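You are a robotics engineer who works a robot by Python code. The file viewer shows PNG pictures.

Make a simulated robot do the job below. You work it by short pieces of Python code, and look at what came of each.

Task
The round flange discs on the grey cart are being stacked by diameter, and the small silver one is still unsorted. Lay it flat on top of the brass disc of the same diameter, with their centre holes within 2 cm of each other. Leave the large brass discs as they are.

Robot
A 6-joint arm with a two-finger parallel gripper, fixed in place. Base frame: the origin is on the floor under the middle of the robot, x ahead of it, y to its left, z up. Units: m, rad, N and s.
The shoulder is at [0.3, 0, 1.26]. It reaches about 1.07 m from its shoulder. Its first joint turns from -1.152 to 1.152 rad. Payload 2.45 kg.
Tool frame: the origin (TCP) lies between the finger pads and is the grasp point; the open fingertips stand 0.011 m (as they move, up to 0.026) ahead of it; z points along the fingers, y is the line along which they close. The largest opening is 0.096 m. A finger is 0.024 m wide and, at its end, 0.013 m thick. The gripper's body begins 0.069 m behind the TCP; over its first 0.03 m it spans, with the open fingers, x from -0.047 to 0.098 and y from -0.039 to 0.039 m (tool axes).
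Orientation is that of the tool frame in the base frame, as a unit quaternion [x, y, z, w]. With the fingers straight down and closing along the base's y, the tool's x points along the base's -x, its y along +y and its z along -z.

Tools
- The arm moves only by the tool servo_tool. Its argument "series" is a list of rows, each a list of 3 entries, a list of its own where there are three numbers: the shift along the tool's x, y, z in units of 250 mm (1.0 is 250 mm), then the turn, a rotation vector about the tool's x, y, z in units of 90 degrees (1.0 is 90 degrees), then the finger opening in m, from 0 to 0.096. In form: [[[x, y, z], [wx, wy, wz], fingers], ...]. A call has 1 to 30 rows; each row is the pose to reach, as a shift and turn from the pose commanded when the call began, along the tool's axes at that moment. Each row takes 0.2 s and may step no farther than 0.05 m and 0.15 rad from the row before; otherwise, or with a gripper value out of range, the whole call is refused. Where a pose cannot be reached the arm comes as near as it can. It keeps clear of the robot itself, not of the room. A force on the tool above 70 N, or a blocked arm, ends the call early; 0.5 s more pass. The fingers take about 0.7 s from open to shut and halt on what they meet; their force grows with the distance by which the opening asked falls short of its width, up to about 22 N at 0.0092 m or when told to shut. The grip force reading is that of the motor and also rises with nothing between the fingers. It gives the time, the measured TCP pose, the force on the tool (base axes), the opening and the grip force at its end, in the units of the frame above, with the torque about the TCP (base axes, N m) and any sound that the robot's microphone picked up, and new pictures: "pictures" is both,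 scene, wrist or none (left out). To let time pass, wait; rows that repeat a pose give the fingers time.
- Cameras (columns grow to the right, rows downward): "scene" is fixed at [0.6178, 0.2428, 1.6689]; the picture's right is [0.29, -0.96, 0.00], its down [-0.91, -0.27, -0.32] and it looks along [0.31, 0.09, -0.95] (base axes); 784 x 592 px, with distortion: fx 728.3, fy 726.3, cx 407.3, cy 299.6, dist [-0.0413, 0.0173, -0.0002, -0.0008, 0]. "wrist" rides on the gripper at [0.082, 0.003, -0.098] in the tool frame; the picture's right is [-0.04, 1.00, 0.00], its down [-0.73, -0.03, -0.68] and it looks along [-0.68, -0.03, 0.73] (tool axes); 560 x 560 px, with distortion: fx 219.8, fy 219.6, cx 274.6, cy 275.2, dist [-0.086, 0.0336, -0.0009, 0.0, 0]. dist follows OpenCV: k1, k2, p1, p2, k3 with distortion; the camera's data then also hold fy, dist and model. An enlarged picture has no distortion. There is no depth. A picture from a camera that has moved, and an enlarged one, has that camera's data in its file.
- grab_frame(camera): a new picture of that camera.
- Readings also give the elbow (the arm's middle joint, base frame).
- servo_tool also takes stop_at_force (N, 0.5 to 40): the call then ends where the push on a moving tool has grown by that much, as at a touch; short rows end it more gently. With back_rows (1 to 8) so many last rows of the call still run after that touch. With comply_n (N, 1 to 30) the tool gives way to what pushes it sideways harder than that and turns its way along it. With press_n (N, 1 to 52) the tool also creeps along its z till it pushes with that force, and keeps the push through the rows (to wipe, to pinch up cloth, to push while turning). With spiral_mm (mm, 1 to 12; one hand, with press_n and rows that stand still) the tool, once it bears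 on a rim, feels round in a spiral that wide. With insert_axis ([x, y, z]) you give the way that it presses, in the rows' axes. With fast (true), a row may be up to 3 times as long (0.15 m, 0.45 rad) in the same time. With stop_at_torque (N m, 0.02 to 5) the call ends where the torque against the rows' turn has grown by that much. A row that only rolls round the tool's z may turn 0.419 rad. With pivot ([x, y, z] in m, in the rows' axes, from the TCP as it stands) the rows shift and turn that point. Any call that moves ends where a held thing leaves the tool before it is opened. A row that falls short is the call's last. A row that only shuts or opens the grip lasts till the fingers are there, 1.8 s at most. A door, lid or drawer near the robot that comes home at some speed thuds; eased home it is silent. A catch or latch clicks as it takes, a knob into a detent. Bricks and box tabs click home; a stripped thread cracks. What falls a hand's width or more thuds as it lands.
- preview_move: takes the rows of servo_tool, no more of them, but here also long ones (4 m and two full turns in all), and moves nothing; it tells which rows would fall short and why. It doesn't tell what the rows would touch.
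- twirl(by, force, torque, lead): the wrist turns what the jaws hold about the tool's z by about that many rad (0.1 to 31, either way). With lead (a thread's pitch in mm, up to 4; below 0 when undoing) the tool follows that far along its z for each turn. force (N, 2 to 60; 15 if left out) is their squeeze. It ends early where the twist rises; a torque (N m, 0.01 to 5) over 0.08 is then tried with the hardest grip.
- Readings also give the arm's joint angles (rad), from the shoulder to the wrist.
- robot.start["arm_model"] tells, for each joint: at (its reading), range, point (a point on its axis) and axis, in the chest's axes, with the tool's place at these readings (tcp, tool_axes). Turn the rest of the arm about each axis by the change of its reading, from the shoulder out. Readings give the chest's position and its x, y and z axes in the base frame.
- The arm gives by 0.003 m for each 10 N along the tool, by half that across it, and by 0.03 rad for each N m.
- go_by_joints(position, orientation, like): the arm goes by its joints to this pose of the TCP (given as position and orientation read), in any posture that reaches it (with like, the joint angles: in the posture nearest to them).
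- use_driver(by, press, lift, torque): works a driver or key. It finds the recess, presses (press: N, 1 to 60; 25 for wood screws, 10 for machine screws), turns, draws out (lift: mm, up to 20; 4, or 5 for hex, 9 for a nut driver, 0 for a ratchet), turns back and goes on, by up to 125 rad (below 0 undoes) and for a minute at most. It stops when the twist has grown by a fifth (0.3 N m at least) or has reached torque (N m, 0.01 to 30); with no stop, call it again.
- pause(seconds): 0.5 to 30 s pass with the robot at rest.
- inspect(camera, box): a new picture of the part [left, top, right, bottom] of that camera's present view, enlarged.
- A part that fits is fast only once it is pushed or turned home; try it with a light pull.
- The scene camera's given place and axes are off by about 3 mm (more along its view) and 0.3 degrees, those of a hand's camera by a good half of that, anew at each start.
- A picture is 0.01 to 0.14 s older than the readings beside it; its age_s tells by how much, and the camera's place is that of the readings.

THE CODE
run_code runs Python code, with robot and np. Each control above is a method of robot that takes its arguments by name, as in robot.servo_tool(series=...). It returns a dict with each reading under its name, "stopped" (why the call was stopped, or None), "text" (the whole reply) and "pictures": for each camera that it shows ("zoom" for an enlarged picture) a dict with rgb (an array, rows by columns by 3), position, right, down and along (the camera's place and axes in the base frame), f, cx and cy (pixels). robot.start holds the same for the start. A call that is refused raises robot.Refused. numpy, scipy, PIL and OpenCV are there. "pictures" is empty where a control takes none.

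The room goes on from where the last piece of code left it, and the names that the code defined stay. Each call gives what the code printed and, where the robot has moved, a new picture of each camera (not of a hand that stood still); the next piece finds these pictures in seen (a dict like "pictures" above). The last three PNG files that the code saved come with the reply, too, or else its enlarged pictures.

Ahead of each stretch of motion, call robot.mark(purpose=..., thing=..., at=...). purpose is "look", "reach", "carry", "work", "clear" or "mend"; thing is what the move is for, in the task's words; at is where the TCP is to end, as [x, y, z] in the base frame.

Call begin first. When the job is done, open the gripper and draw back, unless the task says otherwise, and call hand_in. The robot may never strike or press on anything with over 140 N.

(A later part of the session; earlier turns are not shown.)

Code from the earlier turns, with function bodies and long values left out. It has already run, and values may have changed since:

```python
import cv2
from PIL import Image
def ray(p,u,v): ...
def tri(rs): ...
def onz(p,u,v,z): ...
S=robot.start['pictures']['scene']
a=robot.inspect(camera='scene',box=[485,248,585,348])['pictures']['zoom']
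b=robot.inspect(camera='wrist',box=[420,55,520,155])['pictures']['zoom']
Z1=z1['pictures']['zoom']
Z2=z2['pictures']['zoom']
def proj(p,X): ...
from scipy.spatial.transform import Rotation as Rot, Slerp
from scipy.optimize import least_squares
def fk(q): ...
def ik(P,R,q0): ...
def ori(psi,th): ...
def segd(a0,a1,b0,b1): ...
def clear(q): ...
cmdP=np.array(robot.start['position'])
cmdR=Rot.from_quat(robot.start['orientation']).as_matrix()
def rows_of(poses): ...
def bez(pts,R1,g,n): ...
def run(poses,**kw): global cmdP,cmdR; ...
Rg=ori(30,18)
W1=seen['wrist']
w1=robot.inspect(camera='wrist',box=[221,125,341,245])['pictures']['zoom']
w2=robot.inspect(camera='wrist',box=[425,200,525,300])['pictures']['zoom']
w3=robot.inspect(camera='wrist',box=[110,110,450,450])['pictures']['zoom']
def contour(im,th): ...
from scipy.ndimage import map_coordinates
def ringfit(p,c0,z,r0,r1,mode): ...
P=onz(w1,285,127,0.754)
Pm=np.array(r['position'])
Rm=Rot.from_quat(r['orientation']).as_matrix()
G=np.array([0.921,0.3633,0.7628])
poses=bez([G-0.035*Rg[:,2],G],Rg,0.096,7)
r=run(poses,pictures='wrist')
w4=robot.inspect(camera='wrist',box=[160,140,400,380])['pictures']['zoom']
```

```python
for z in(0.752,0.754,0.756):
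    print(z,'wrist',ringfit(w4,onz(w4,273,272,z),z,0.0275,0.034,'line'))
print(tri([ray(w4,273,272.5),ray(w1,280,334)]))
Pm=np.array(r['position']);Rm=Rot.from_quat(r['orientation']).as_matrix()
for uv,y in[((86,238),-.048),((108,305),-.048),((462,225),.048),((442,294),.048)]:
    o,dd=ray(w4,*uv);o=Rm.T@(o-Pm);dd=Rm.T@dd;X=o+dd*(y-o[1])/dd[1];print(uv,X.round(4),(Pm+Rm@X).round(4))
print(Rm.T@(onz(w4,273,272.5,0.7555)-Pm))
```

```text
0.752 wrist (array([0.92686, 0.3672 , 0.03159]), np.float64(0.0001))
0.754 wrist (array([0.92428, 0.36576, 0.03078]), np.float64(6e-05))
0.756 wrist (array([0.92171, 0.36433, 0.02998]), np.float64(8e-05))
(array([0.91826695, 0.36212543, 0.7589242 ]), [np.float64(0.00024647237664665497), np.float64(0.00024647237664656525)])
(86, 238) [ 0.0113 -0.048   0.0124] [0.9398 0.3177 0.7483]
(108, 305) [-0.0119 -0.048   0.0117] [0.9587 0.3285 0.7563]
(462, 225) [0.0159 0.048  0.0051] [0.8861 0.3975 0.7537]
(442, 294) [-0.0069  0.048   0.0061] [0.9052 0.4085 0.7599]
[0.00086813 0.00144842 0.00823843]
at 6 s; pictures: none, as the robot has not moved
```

```python
G2=G+[-0.0004,0.0007,-0.001]
r=run([(G2,Rg,0.0),(G2,Rg,0.0)],pictures='wrist')
w5=robot.inspect(camera='wrist',box=[160,140,400,380])['pictures']['zoom']
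rg=r
```

```text
clock: 7.2
position: [0.9209, 0.3635, 0.7665]
orientation: [-0.255, 0.954, 0.041, 0.152]
force: [-1.5, 0.4, 8.2]
moment: [0.02, 0.04, -0.01]
opening: 0.0769
grip_force: 21.3
joint angles: [-0.531, 0.527, 0.0, 1.358, -0.002, -1.566, 0.007]
elbow: [0.5246, 0.1304, 0.8972]
joints allow a turn about the tool's z of: [2.967, -2.967]
chest position: [0.3017, 0.001, 1.26]
chest axes: [[1.0, 0.0, -0.0017], [0.0, 1.0, -0.0006], [0.0017, 0.0006, 1.0]]
at 7 s; pictures: scene, wrist, 023_zoom.png
```

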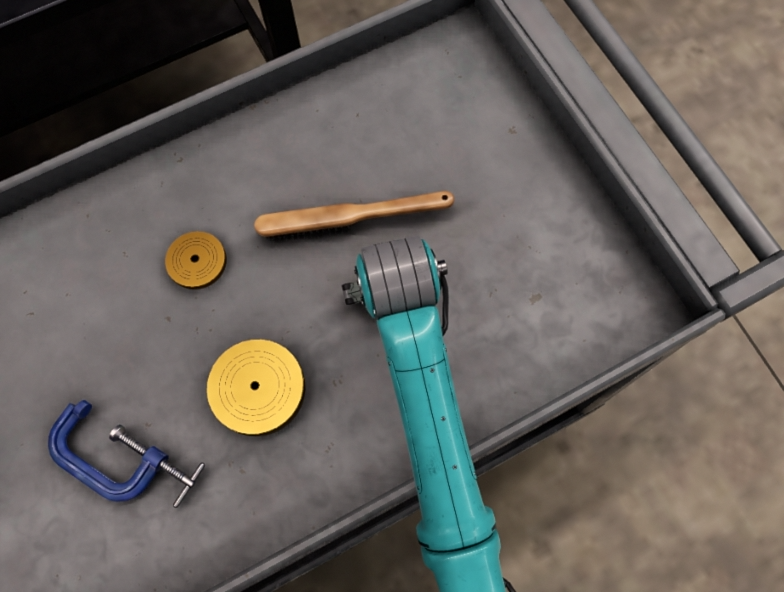

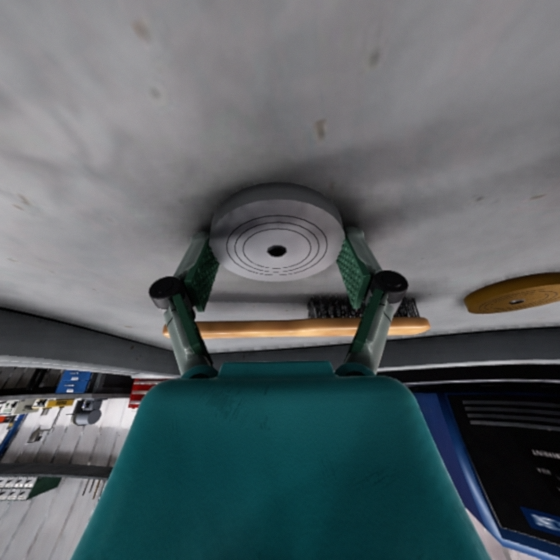

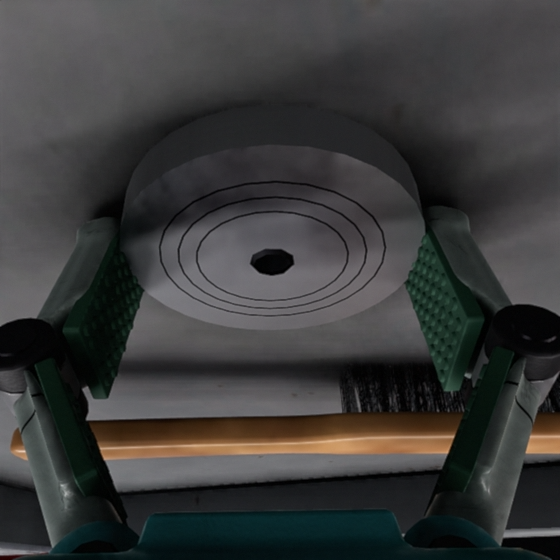

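```python
print('brass',onz(w2,273,302,0.756),onz(Z2,391,287,0.756))
print('brush end',tri([ray(S,256,226),ray(seen['wrist'],430,326)]))
Rp=ori(46,18)
Bc=np.array([0.887,0.628])
place=np.r_[Bc-0.003*np.array([np.cos(.8),np.sin(.8)]),0.7665+0.012]
above=place+[0,0,0.018]
poses=bez([G2+[0,0,0.10],[0.875,0.48,0.835],above+[0,0,0.07],above],Rp,0.0,17)
print(np.array([p[0] for p in poses]).round(3))
pv=robot.preview_move(series=rows_of(poses));print(pv['text'])
if 'every row is in reach' in pv['text']:
    robot.mark(purpose='carry',thing='small silver disc',at=[float(x) for x in place])
    r=run(poses,pictures='wrist')
    w6=robot.inspect(camera='wrist',box=[160,110,400,350])['pictures']['zoom']
    s6=robot.inspect(camera='scene',box=[125,190,285,330])['pictures']['zoom']
```

```text
brass [0.88450629 0.62703922 0.756     ] [0.89065764 0.62492057 0.756     ]
brush end (array([0.94712669, 0.55643157, 0.77654541]), [np.float64(0.005032779536158863), np.float64(0.005032779536159007)])
[[0.921 0.364 0.765]
 [0.92  0.365 0.774]
 [0.919 0.368 0.788]
 [0.916 0.377 0.805]
 [0.911 0.393 0.82 ]
 [0.906 0.415 0.83 ]
 [0.9   0.441 0.837]
 [0.895 0.469 0.841]
 [0.891 0.498 0.843]
 [0.888 0.526 0.843]
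 [0.886 0.554 0.842]
 [0.885 0.579 0.838]
 [0.884 0.6   0.831]
 [0.885 0.616 0.821]
 [0.885 0.624 0.809]
 [0.885 0.626 0.8  ]
 [0.885 0.626 0.796]]
every row is in reach
clock: 11.1
position: [0.8827, 0.6248, 0.7966]
orientation: [-0.385, 0.909, 0.059, 0.147]
force: [0.0, -0.3, -1.6]
moment: [-0.03, 0.05, -0.02]
opening: 0.0769
grip_force: 21.7
joint angles: [-0.824, 0.958, 0.0, 0.646, -0.014, -1.286, 0.024]
elbow: [0.5646, 0.2843, 1.0393]
joints allow a turn about the tool's z of: [2.967, -2.967]
chest position: [0.3011, 0.0015, 1.2588]
chest axes: [[1.0, 0.0001, -0.002], [-0.0001, 1.0, -0.0011], [0.002, 0.0011, 1.0]]
at 11 s; pictures: scene, wrist, 027_zoom.png, 028_zoom.png
```

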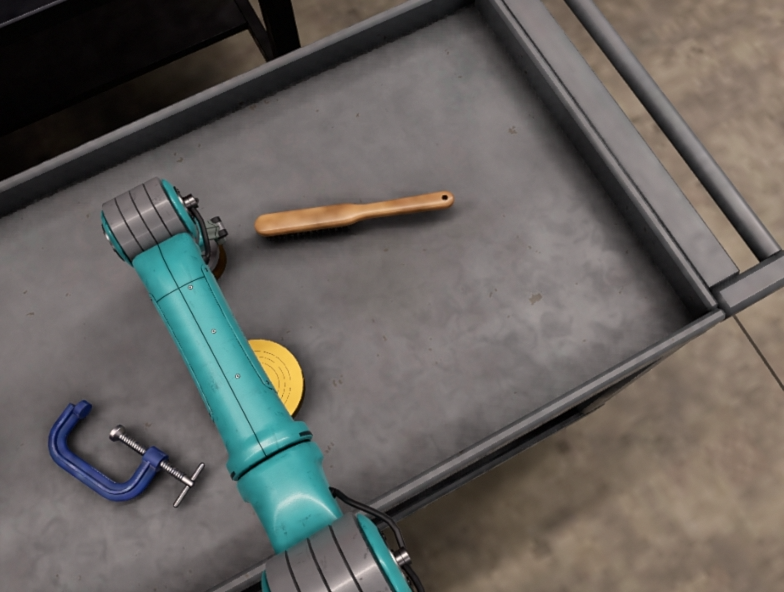

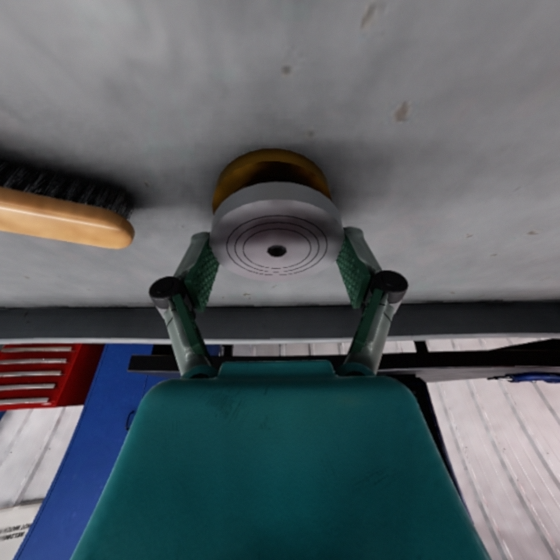

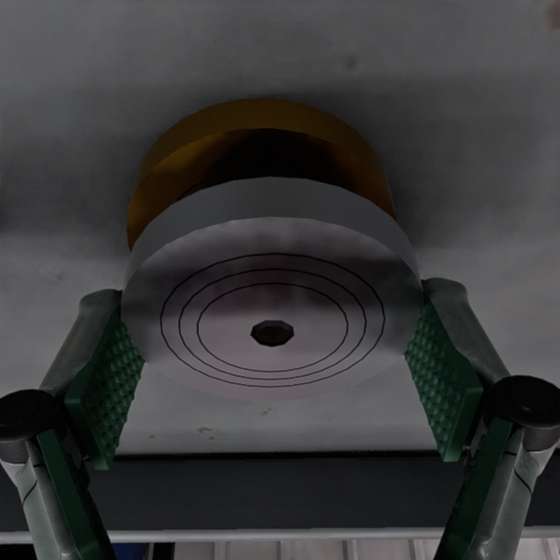

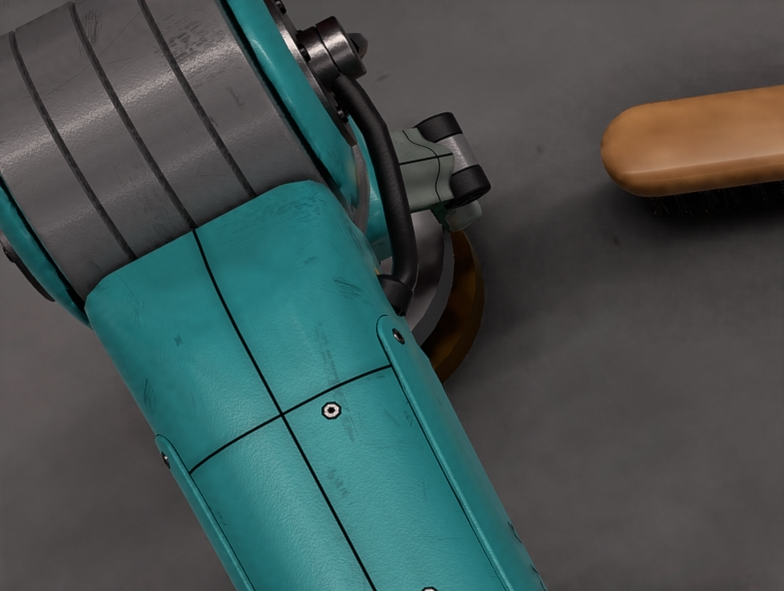

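```python
zs=0.756+r['position'][2]-rg['position'][2]
sv,_=ringfit(w6,onz(w6,272,333,zs),zs,0.0275,0.034,'line');print('silver',zs,sv,_)
im=w6['rgb'].astype(int)
mask=((im[...,0]-im[...,2])>14).astype(np.uint8)
# lower near edge of the brass disc (on the cart's floor)
pts=[(u,np.argmax(mask[60:,u])+60-0.5) for u in range(160,365,5)]
for z in (0.744,0.746):
    X=np.array([onz(w6,u,v,z)[:2] for u,v in pts])
    s=least_squares(lambda x:np.linalg.norm(X-x,axis=1)-0.0402,Bc,loss='soft_l1',f_scale=3e-4);print('brass',z,s.x,np.abs(s.fun).mean())
Image.fromarray((255*(w6['rgb']/255.)**0.6).astype(np.uint8)).resize((1120,1120)).save('w6.png')
```

```text
silver 0.7861 [0.88466 0.62887 0.03036] 9e-05
brass 0.744 [0.8863359  0.62649584] 5.5372706237264644e-05
brass 0.746 [0.88552156 0.62574337] 7.824914448615044e-05
at 11 s; pictures: w6.png
```

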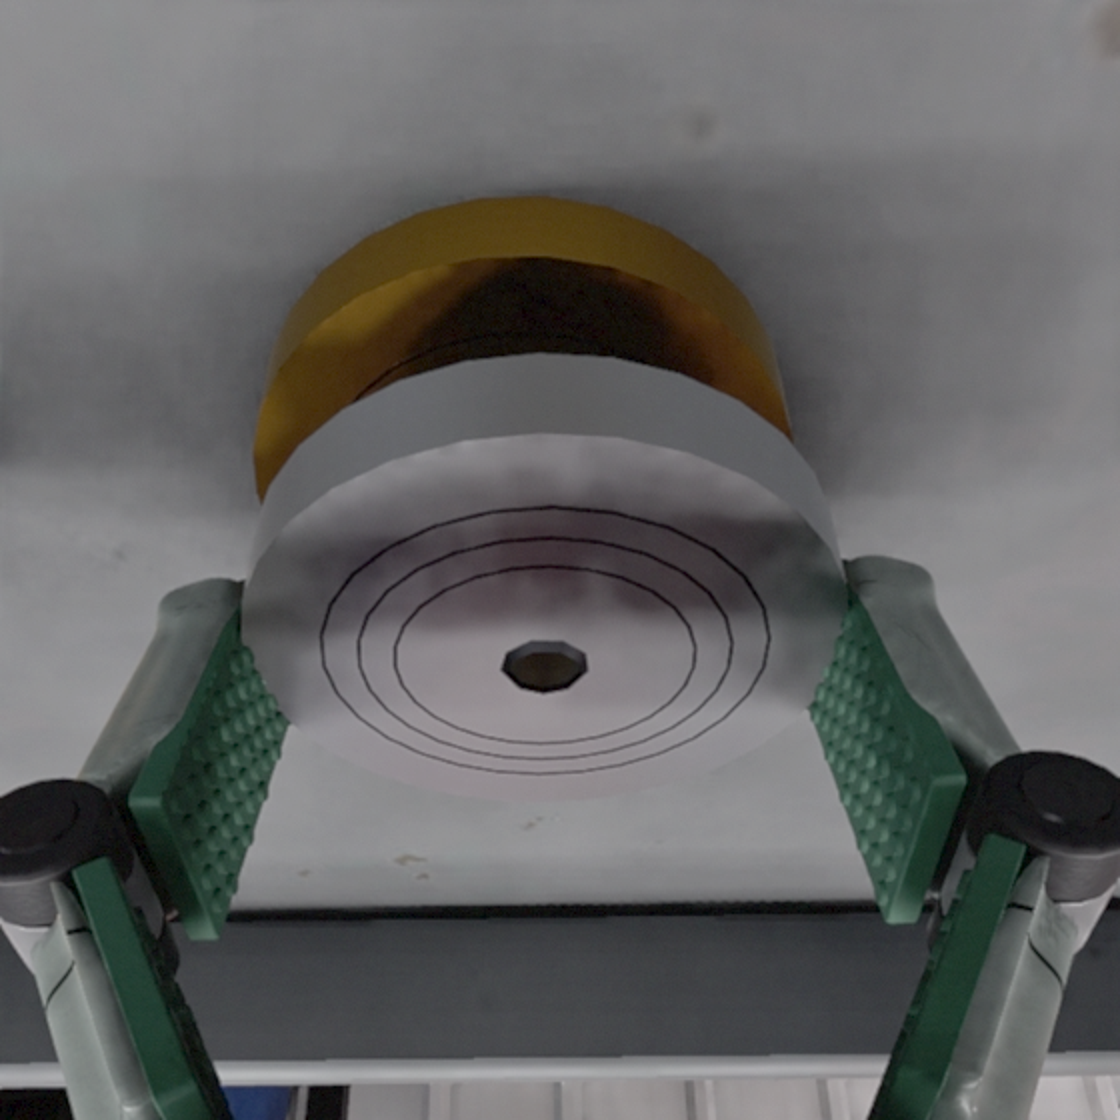

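```python
dxy=np.array([0.002,-0.002,0])
c0=cmdP.copy()
robot.mark(purpose='carry',thing='small silver disc',at=[float(c0[0]+dxy[0]),float(c0[1]+dxy[1]),0.778])
poses=[(c0+dxy*k+[0,0,-h],Rp,0.0) for k,h in[(.4,.004),(.8,.008),(1,.012),(1,.015),(1,.017),(1,.019),(1,.0205),(1,.022)]]
r=run(poses,stop_at_force=3,pictures='wrist')
w7=robot.inspect(camera='wrist',box=[160,110,400,350])['pictures']['zoom']
```

```text
clock: 13.3
position: [0.8864, 0.6224, 0.7786]
orientation: [-0.385, 0.909, 0.06, 0.147]
force: [0.2, -1.0, -0.7]
moment: [0.04, 0.06, 0.01]
opening: 0.0769
grip_force: 21.5
joint angles: [-0.819, 0.97, 0.0, 0.574, -0.01, -1.229, 0.019]
elbow: [0.5686, 0.2834, 1.0428]
joints allow a turn about the tool's z of: [2.967, -2.967]
chest position: [0.301, 0.0013, 1.2589]
chest axes: [[1.0, 0.0, -0.0019], [0.0, 1.0, -0.0011], [0.0019, 0.0011, 1.0]]
stopped in row 8: the force on the tool changed by as much as was asked; the commanded pose now lies on the row's line, as far along as the tool got
at 13 s; pictures: scene, wrist, 031_zoom.png
```

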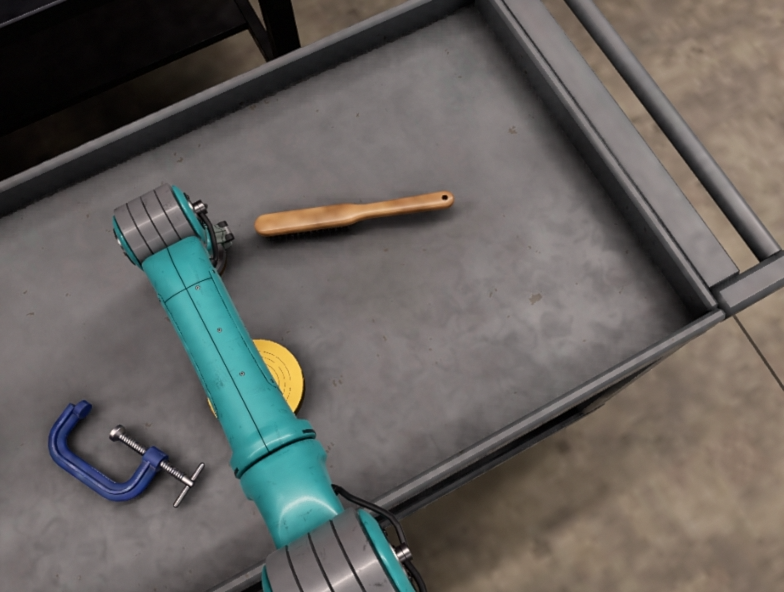

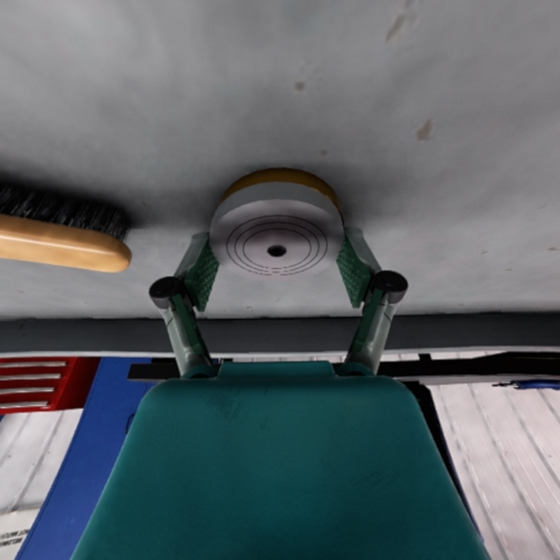

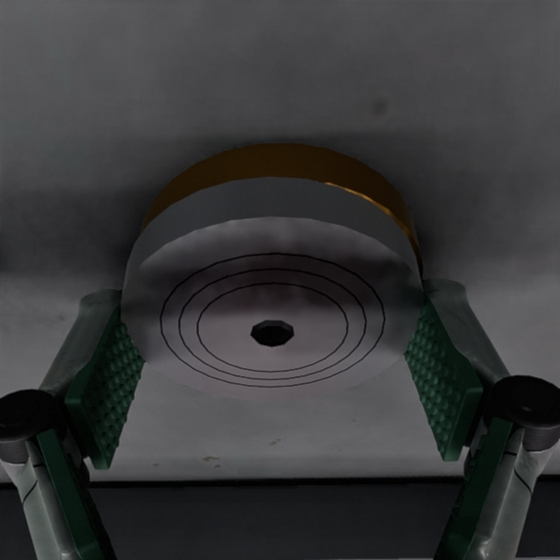

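```python
c0=cmdP.copy();end=c0-0.11*cmdR[:,2]
poses=[(c0,cmdR,0.096)]+bez([c0+[0,0,0.04],end],cmdR,0.096,7)
pv=robot.preview_move(series=rows_of(poses));print(pv['text'])
robot.mark(purpose='clear',thing='small silver disc',at=[float(x) for x in end])
r=run(poses,pictures='wrist')
w8=robot.inspect(camera='wrist',box=[215,110,345,240])['pictures']['zoom']
s8=robot.inspect(camera='scene',box=[125,190,345,450])['pictures']['zoom']
```

```text
every row is in reach
clock: 16.0
position: [0.8621, 0.5991, 0.8844]
orientation: [-0.385, 0.909, 0.06, 0.145]
force: [0.2, -0.2, 0.1]
moment: [0.05, 0.0, 0.02]
opening: 0.0959
grip_force: 0.1
joint angles: [-0.82, 0.864, 0.0, 1.051, -0.01, -1.599, 0.017]
elbow: [0.548, 0.2667, 1.003]
joints allow a turn about the tool's z of: [2.967, -2.967]
chest position: [0.301, 0.0013, 1.2589]
chest axes: [[1.0, 0.0, -0.0019], [0.0, 1.0, -0.001], [0.0019, 0.001, 1.0]]
at 16 s; pictures: scene, wrist, 035_zoom.png, 036_zoom.png
```

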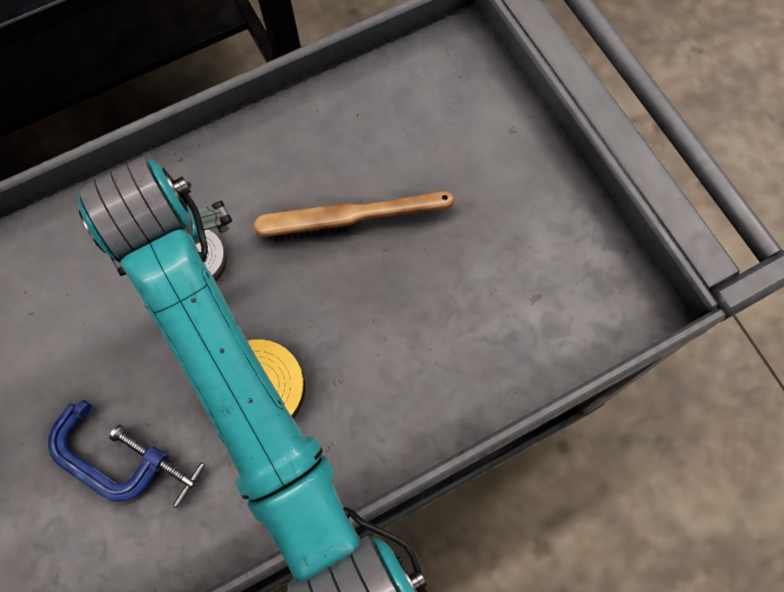

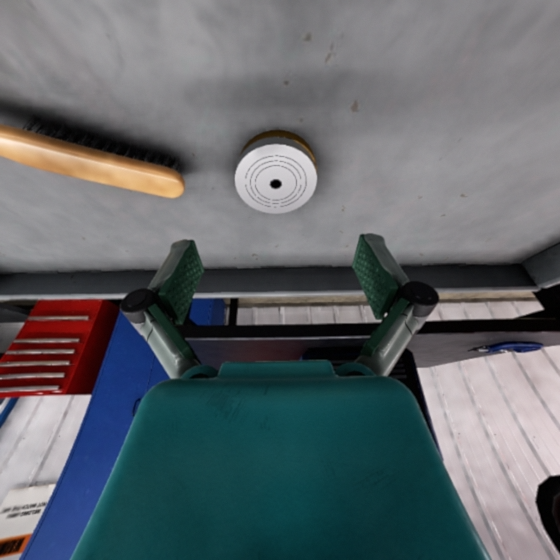

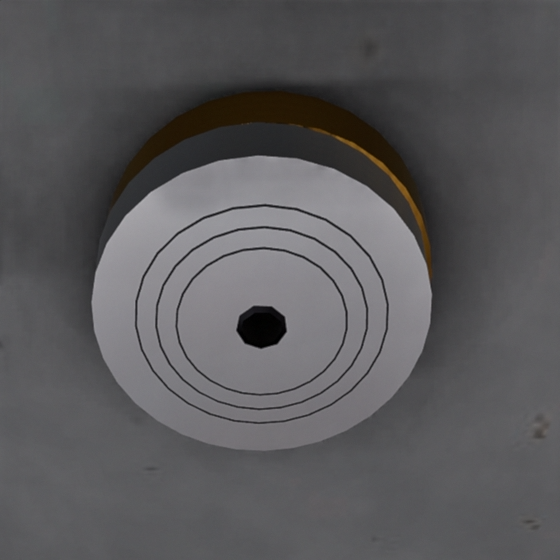

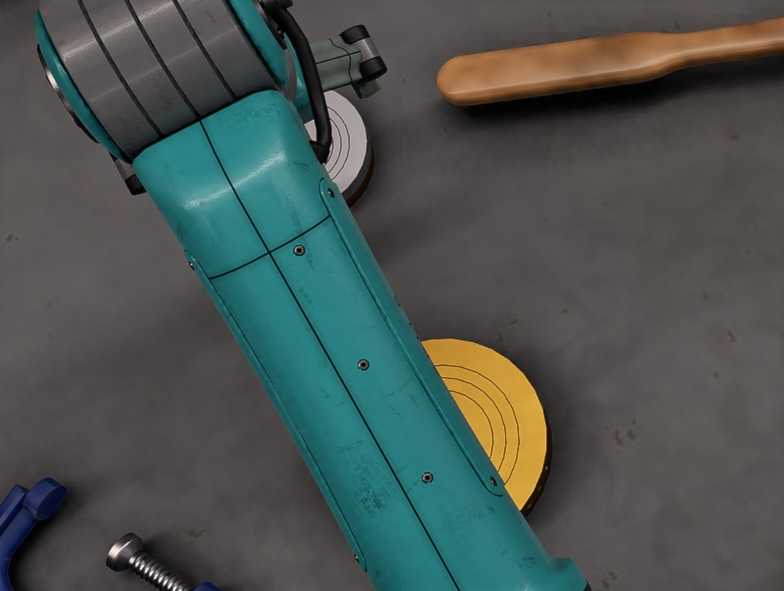

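```python
sv,_=ringfit(w8,onz(w8,261,327,0.768),0.768,0.0275,0.034,'line')
im=w8['rgb'].astype(int);mask=((im[...,0]-im[...,2])>14)
pts=[(u,np.argmax(mask[70:,u])+70-0.5) for u in range(150,395,5)]
X=np.array([onz(w8,u,v,0.744)[:2] for u,v in pts])
s=least_squares(lambda x:np.linalg.norm(X-x,axis=1)-0.0402,Bc,loss='soft_l1',f_scale=3e-4)
print(sv,s.x,np.linalg.norm(sv[:2]-s.x))
```

```text
[0.88704 0.62568 0.03006] [0.88600219 0.62644924] 0.00129181522326448
at 16 s; pictures: none, as the robot has not moved
```

Request:
hand_in()

```text
Handed in.
```

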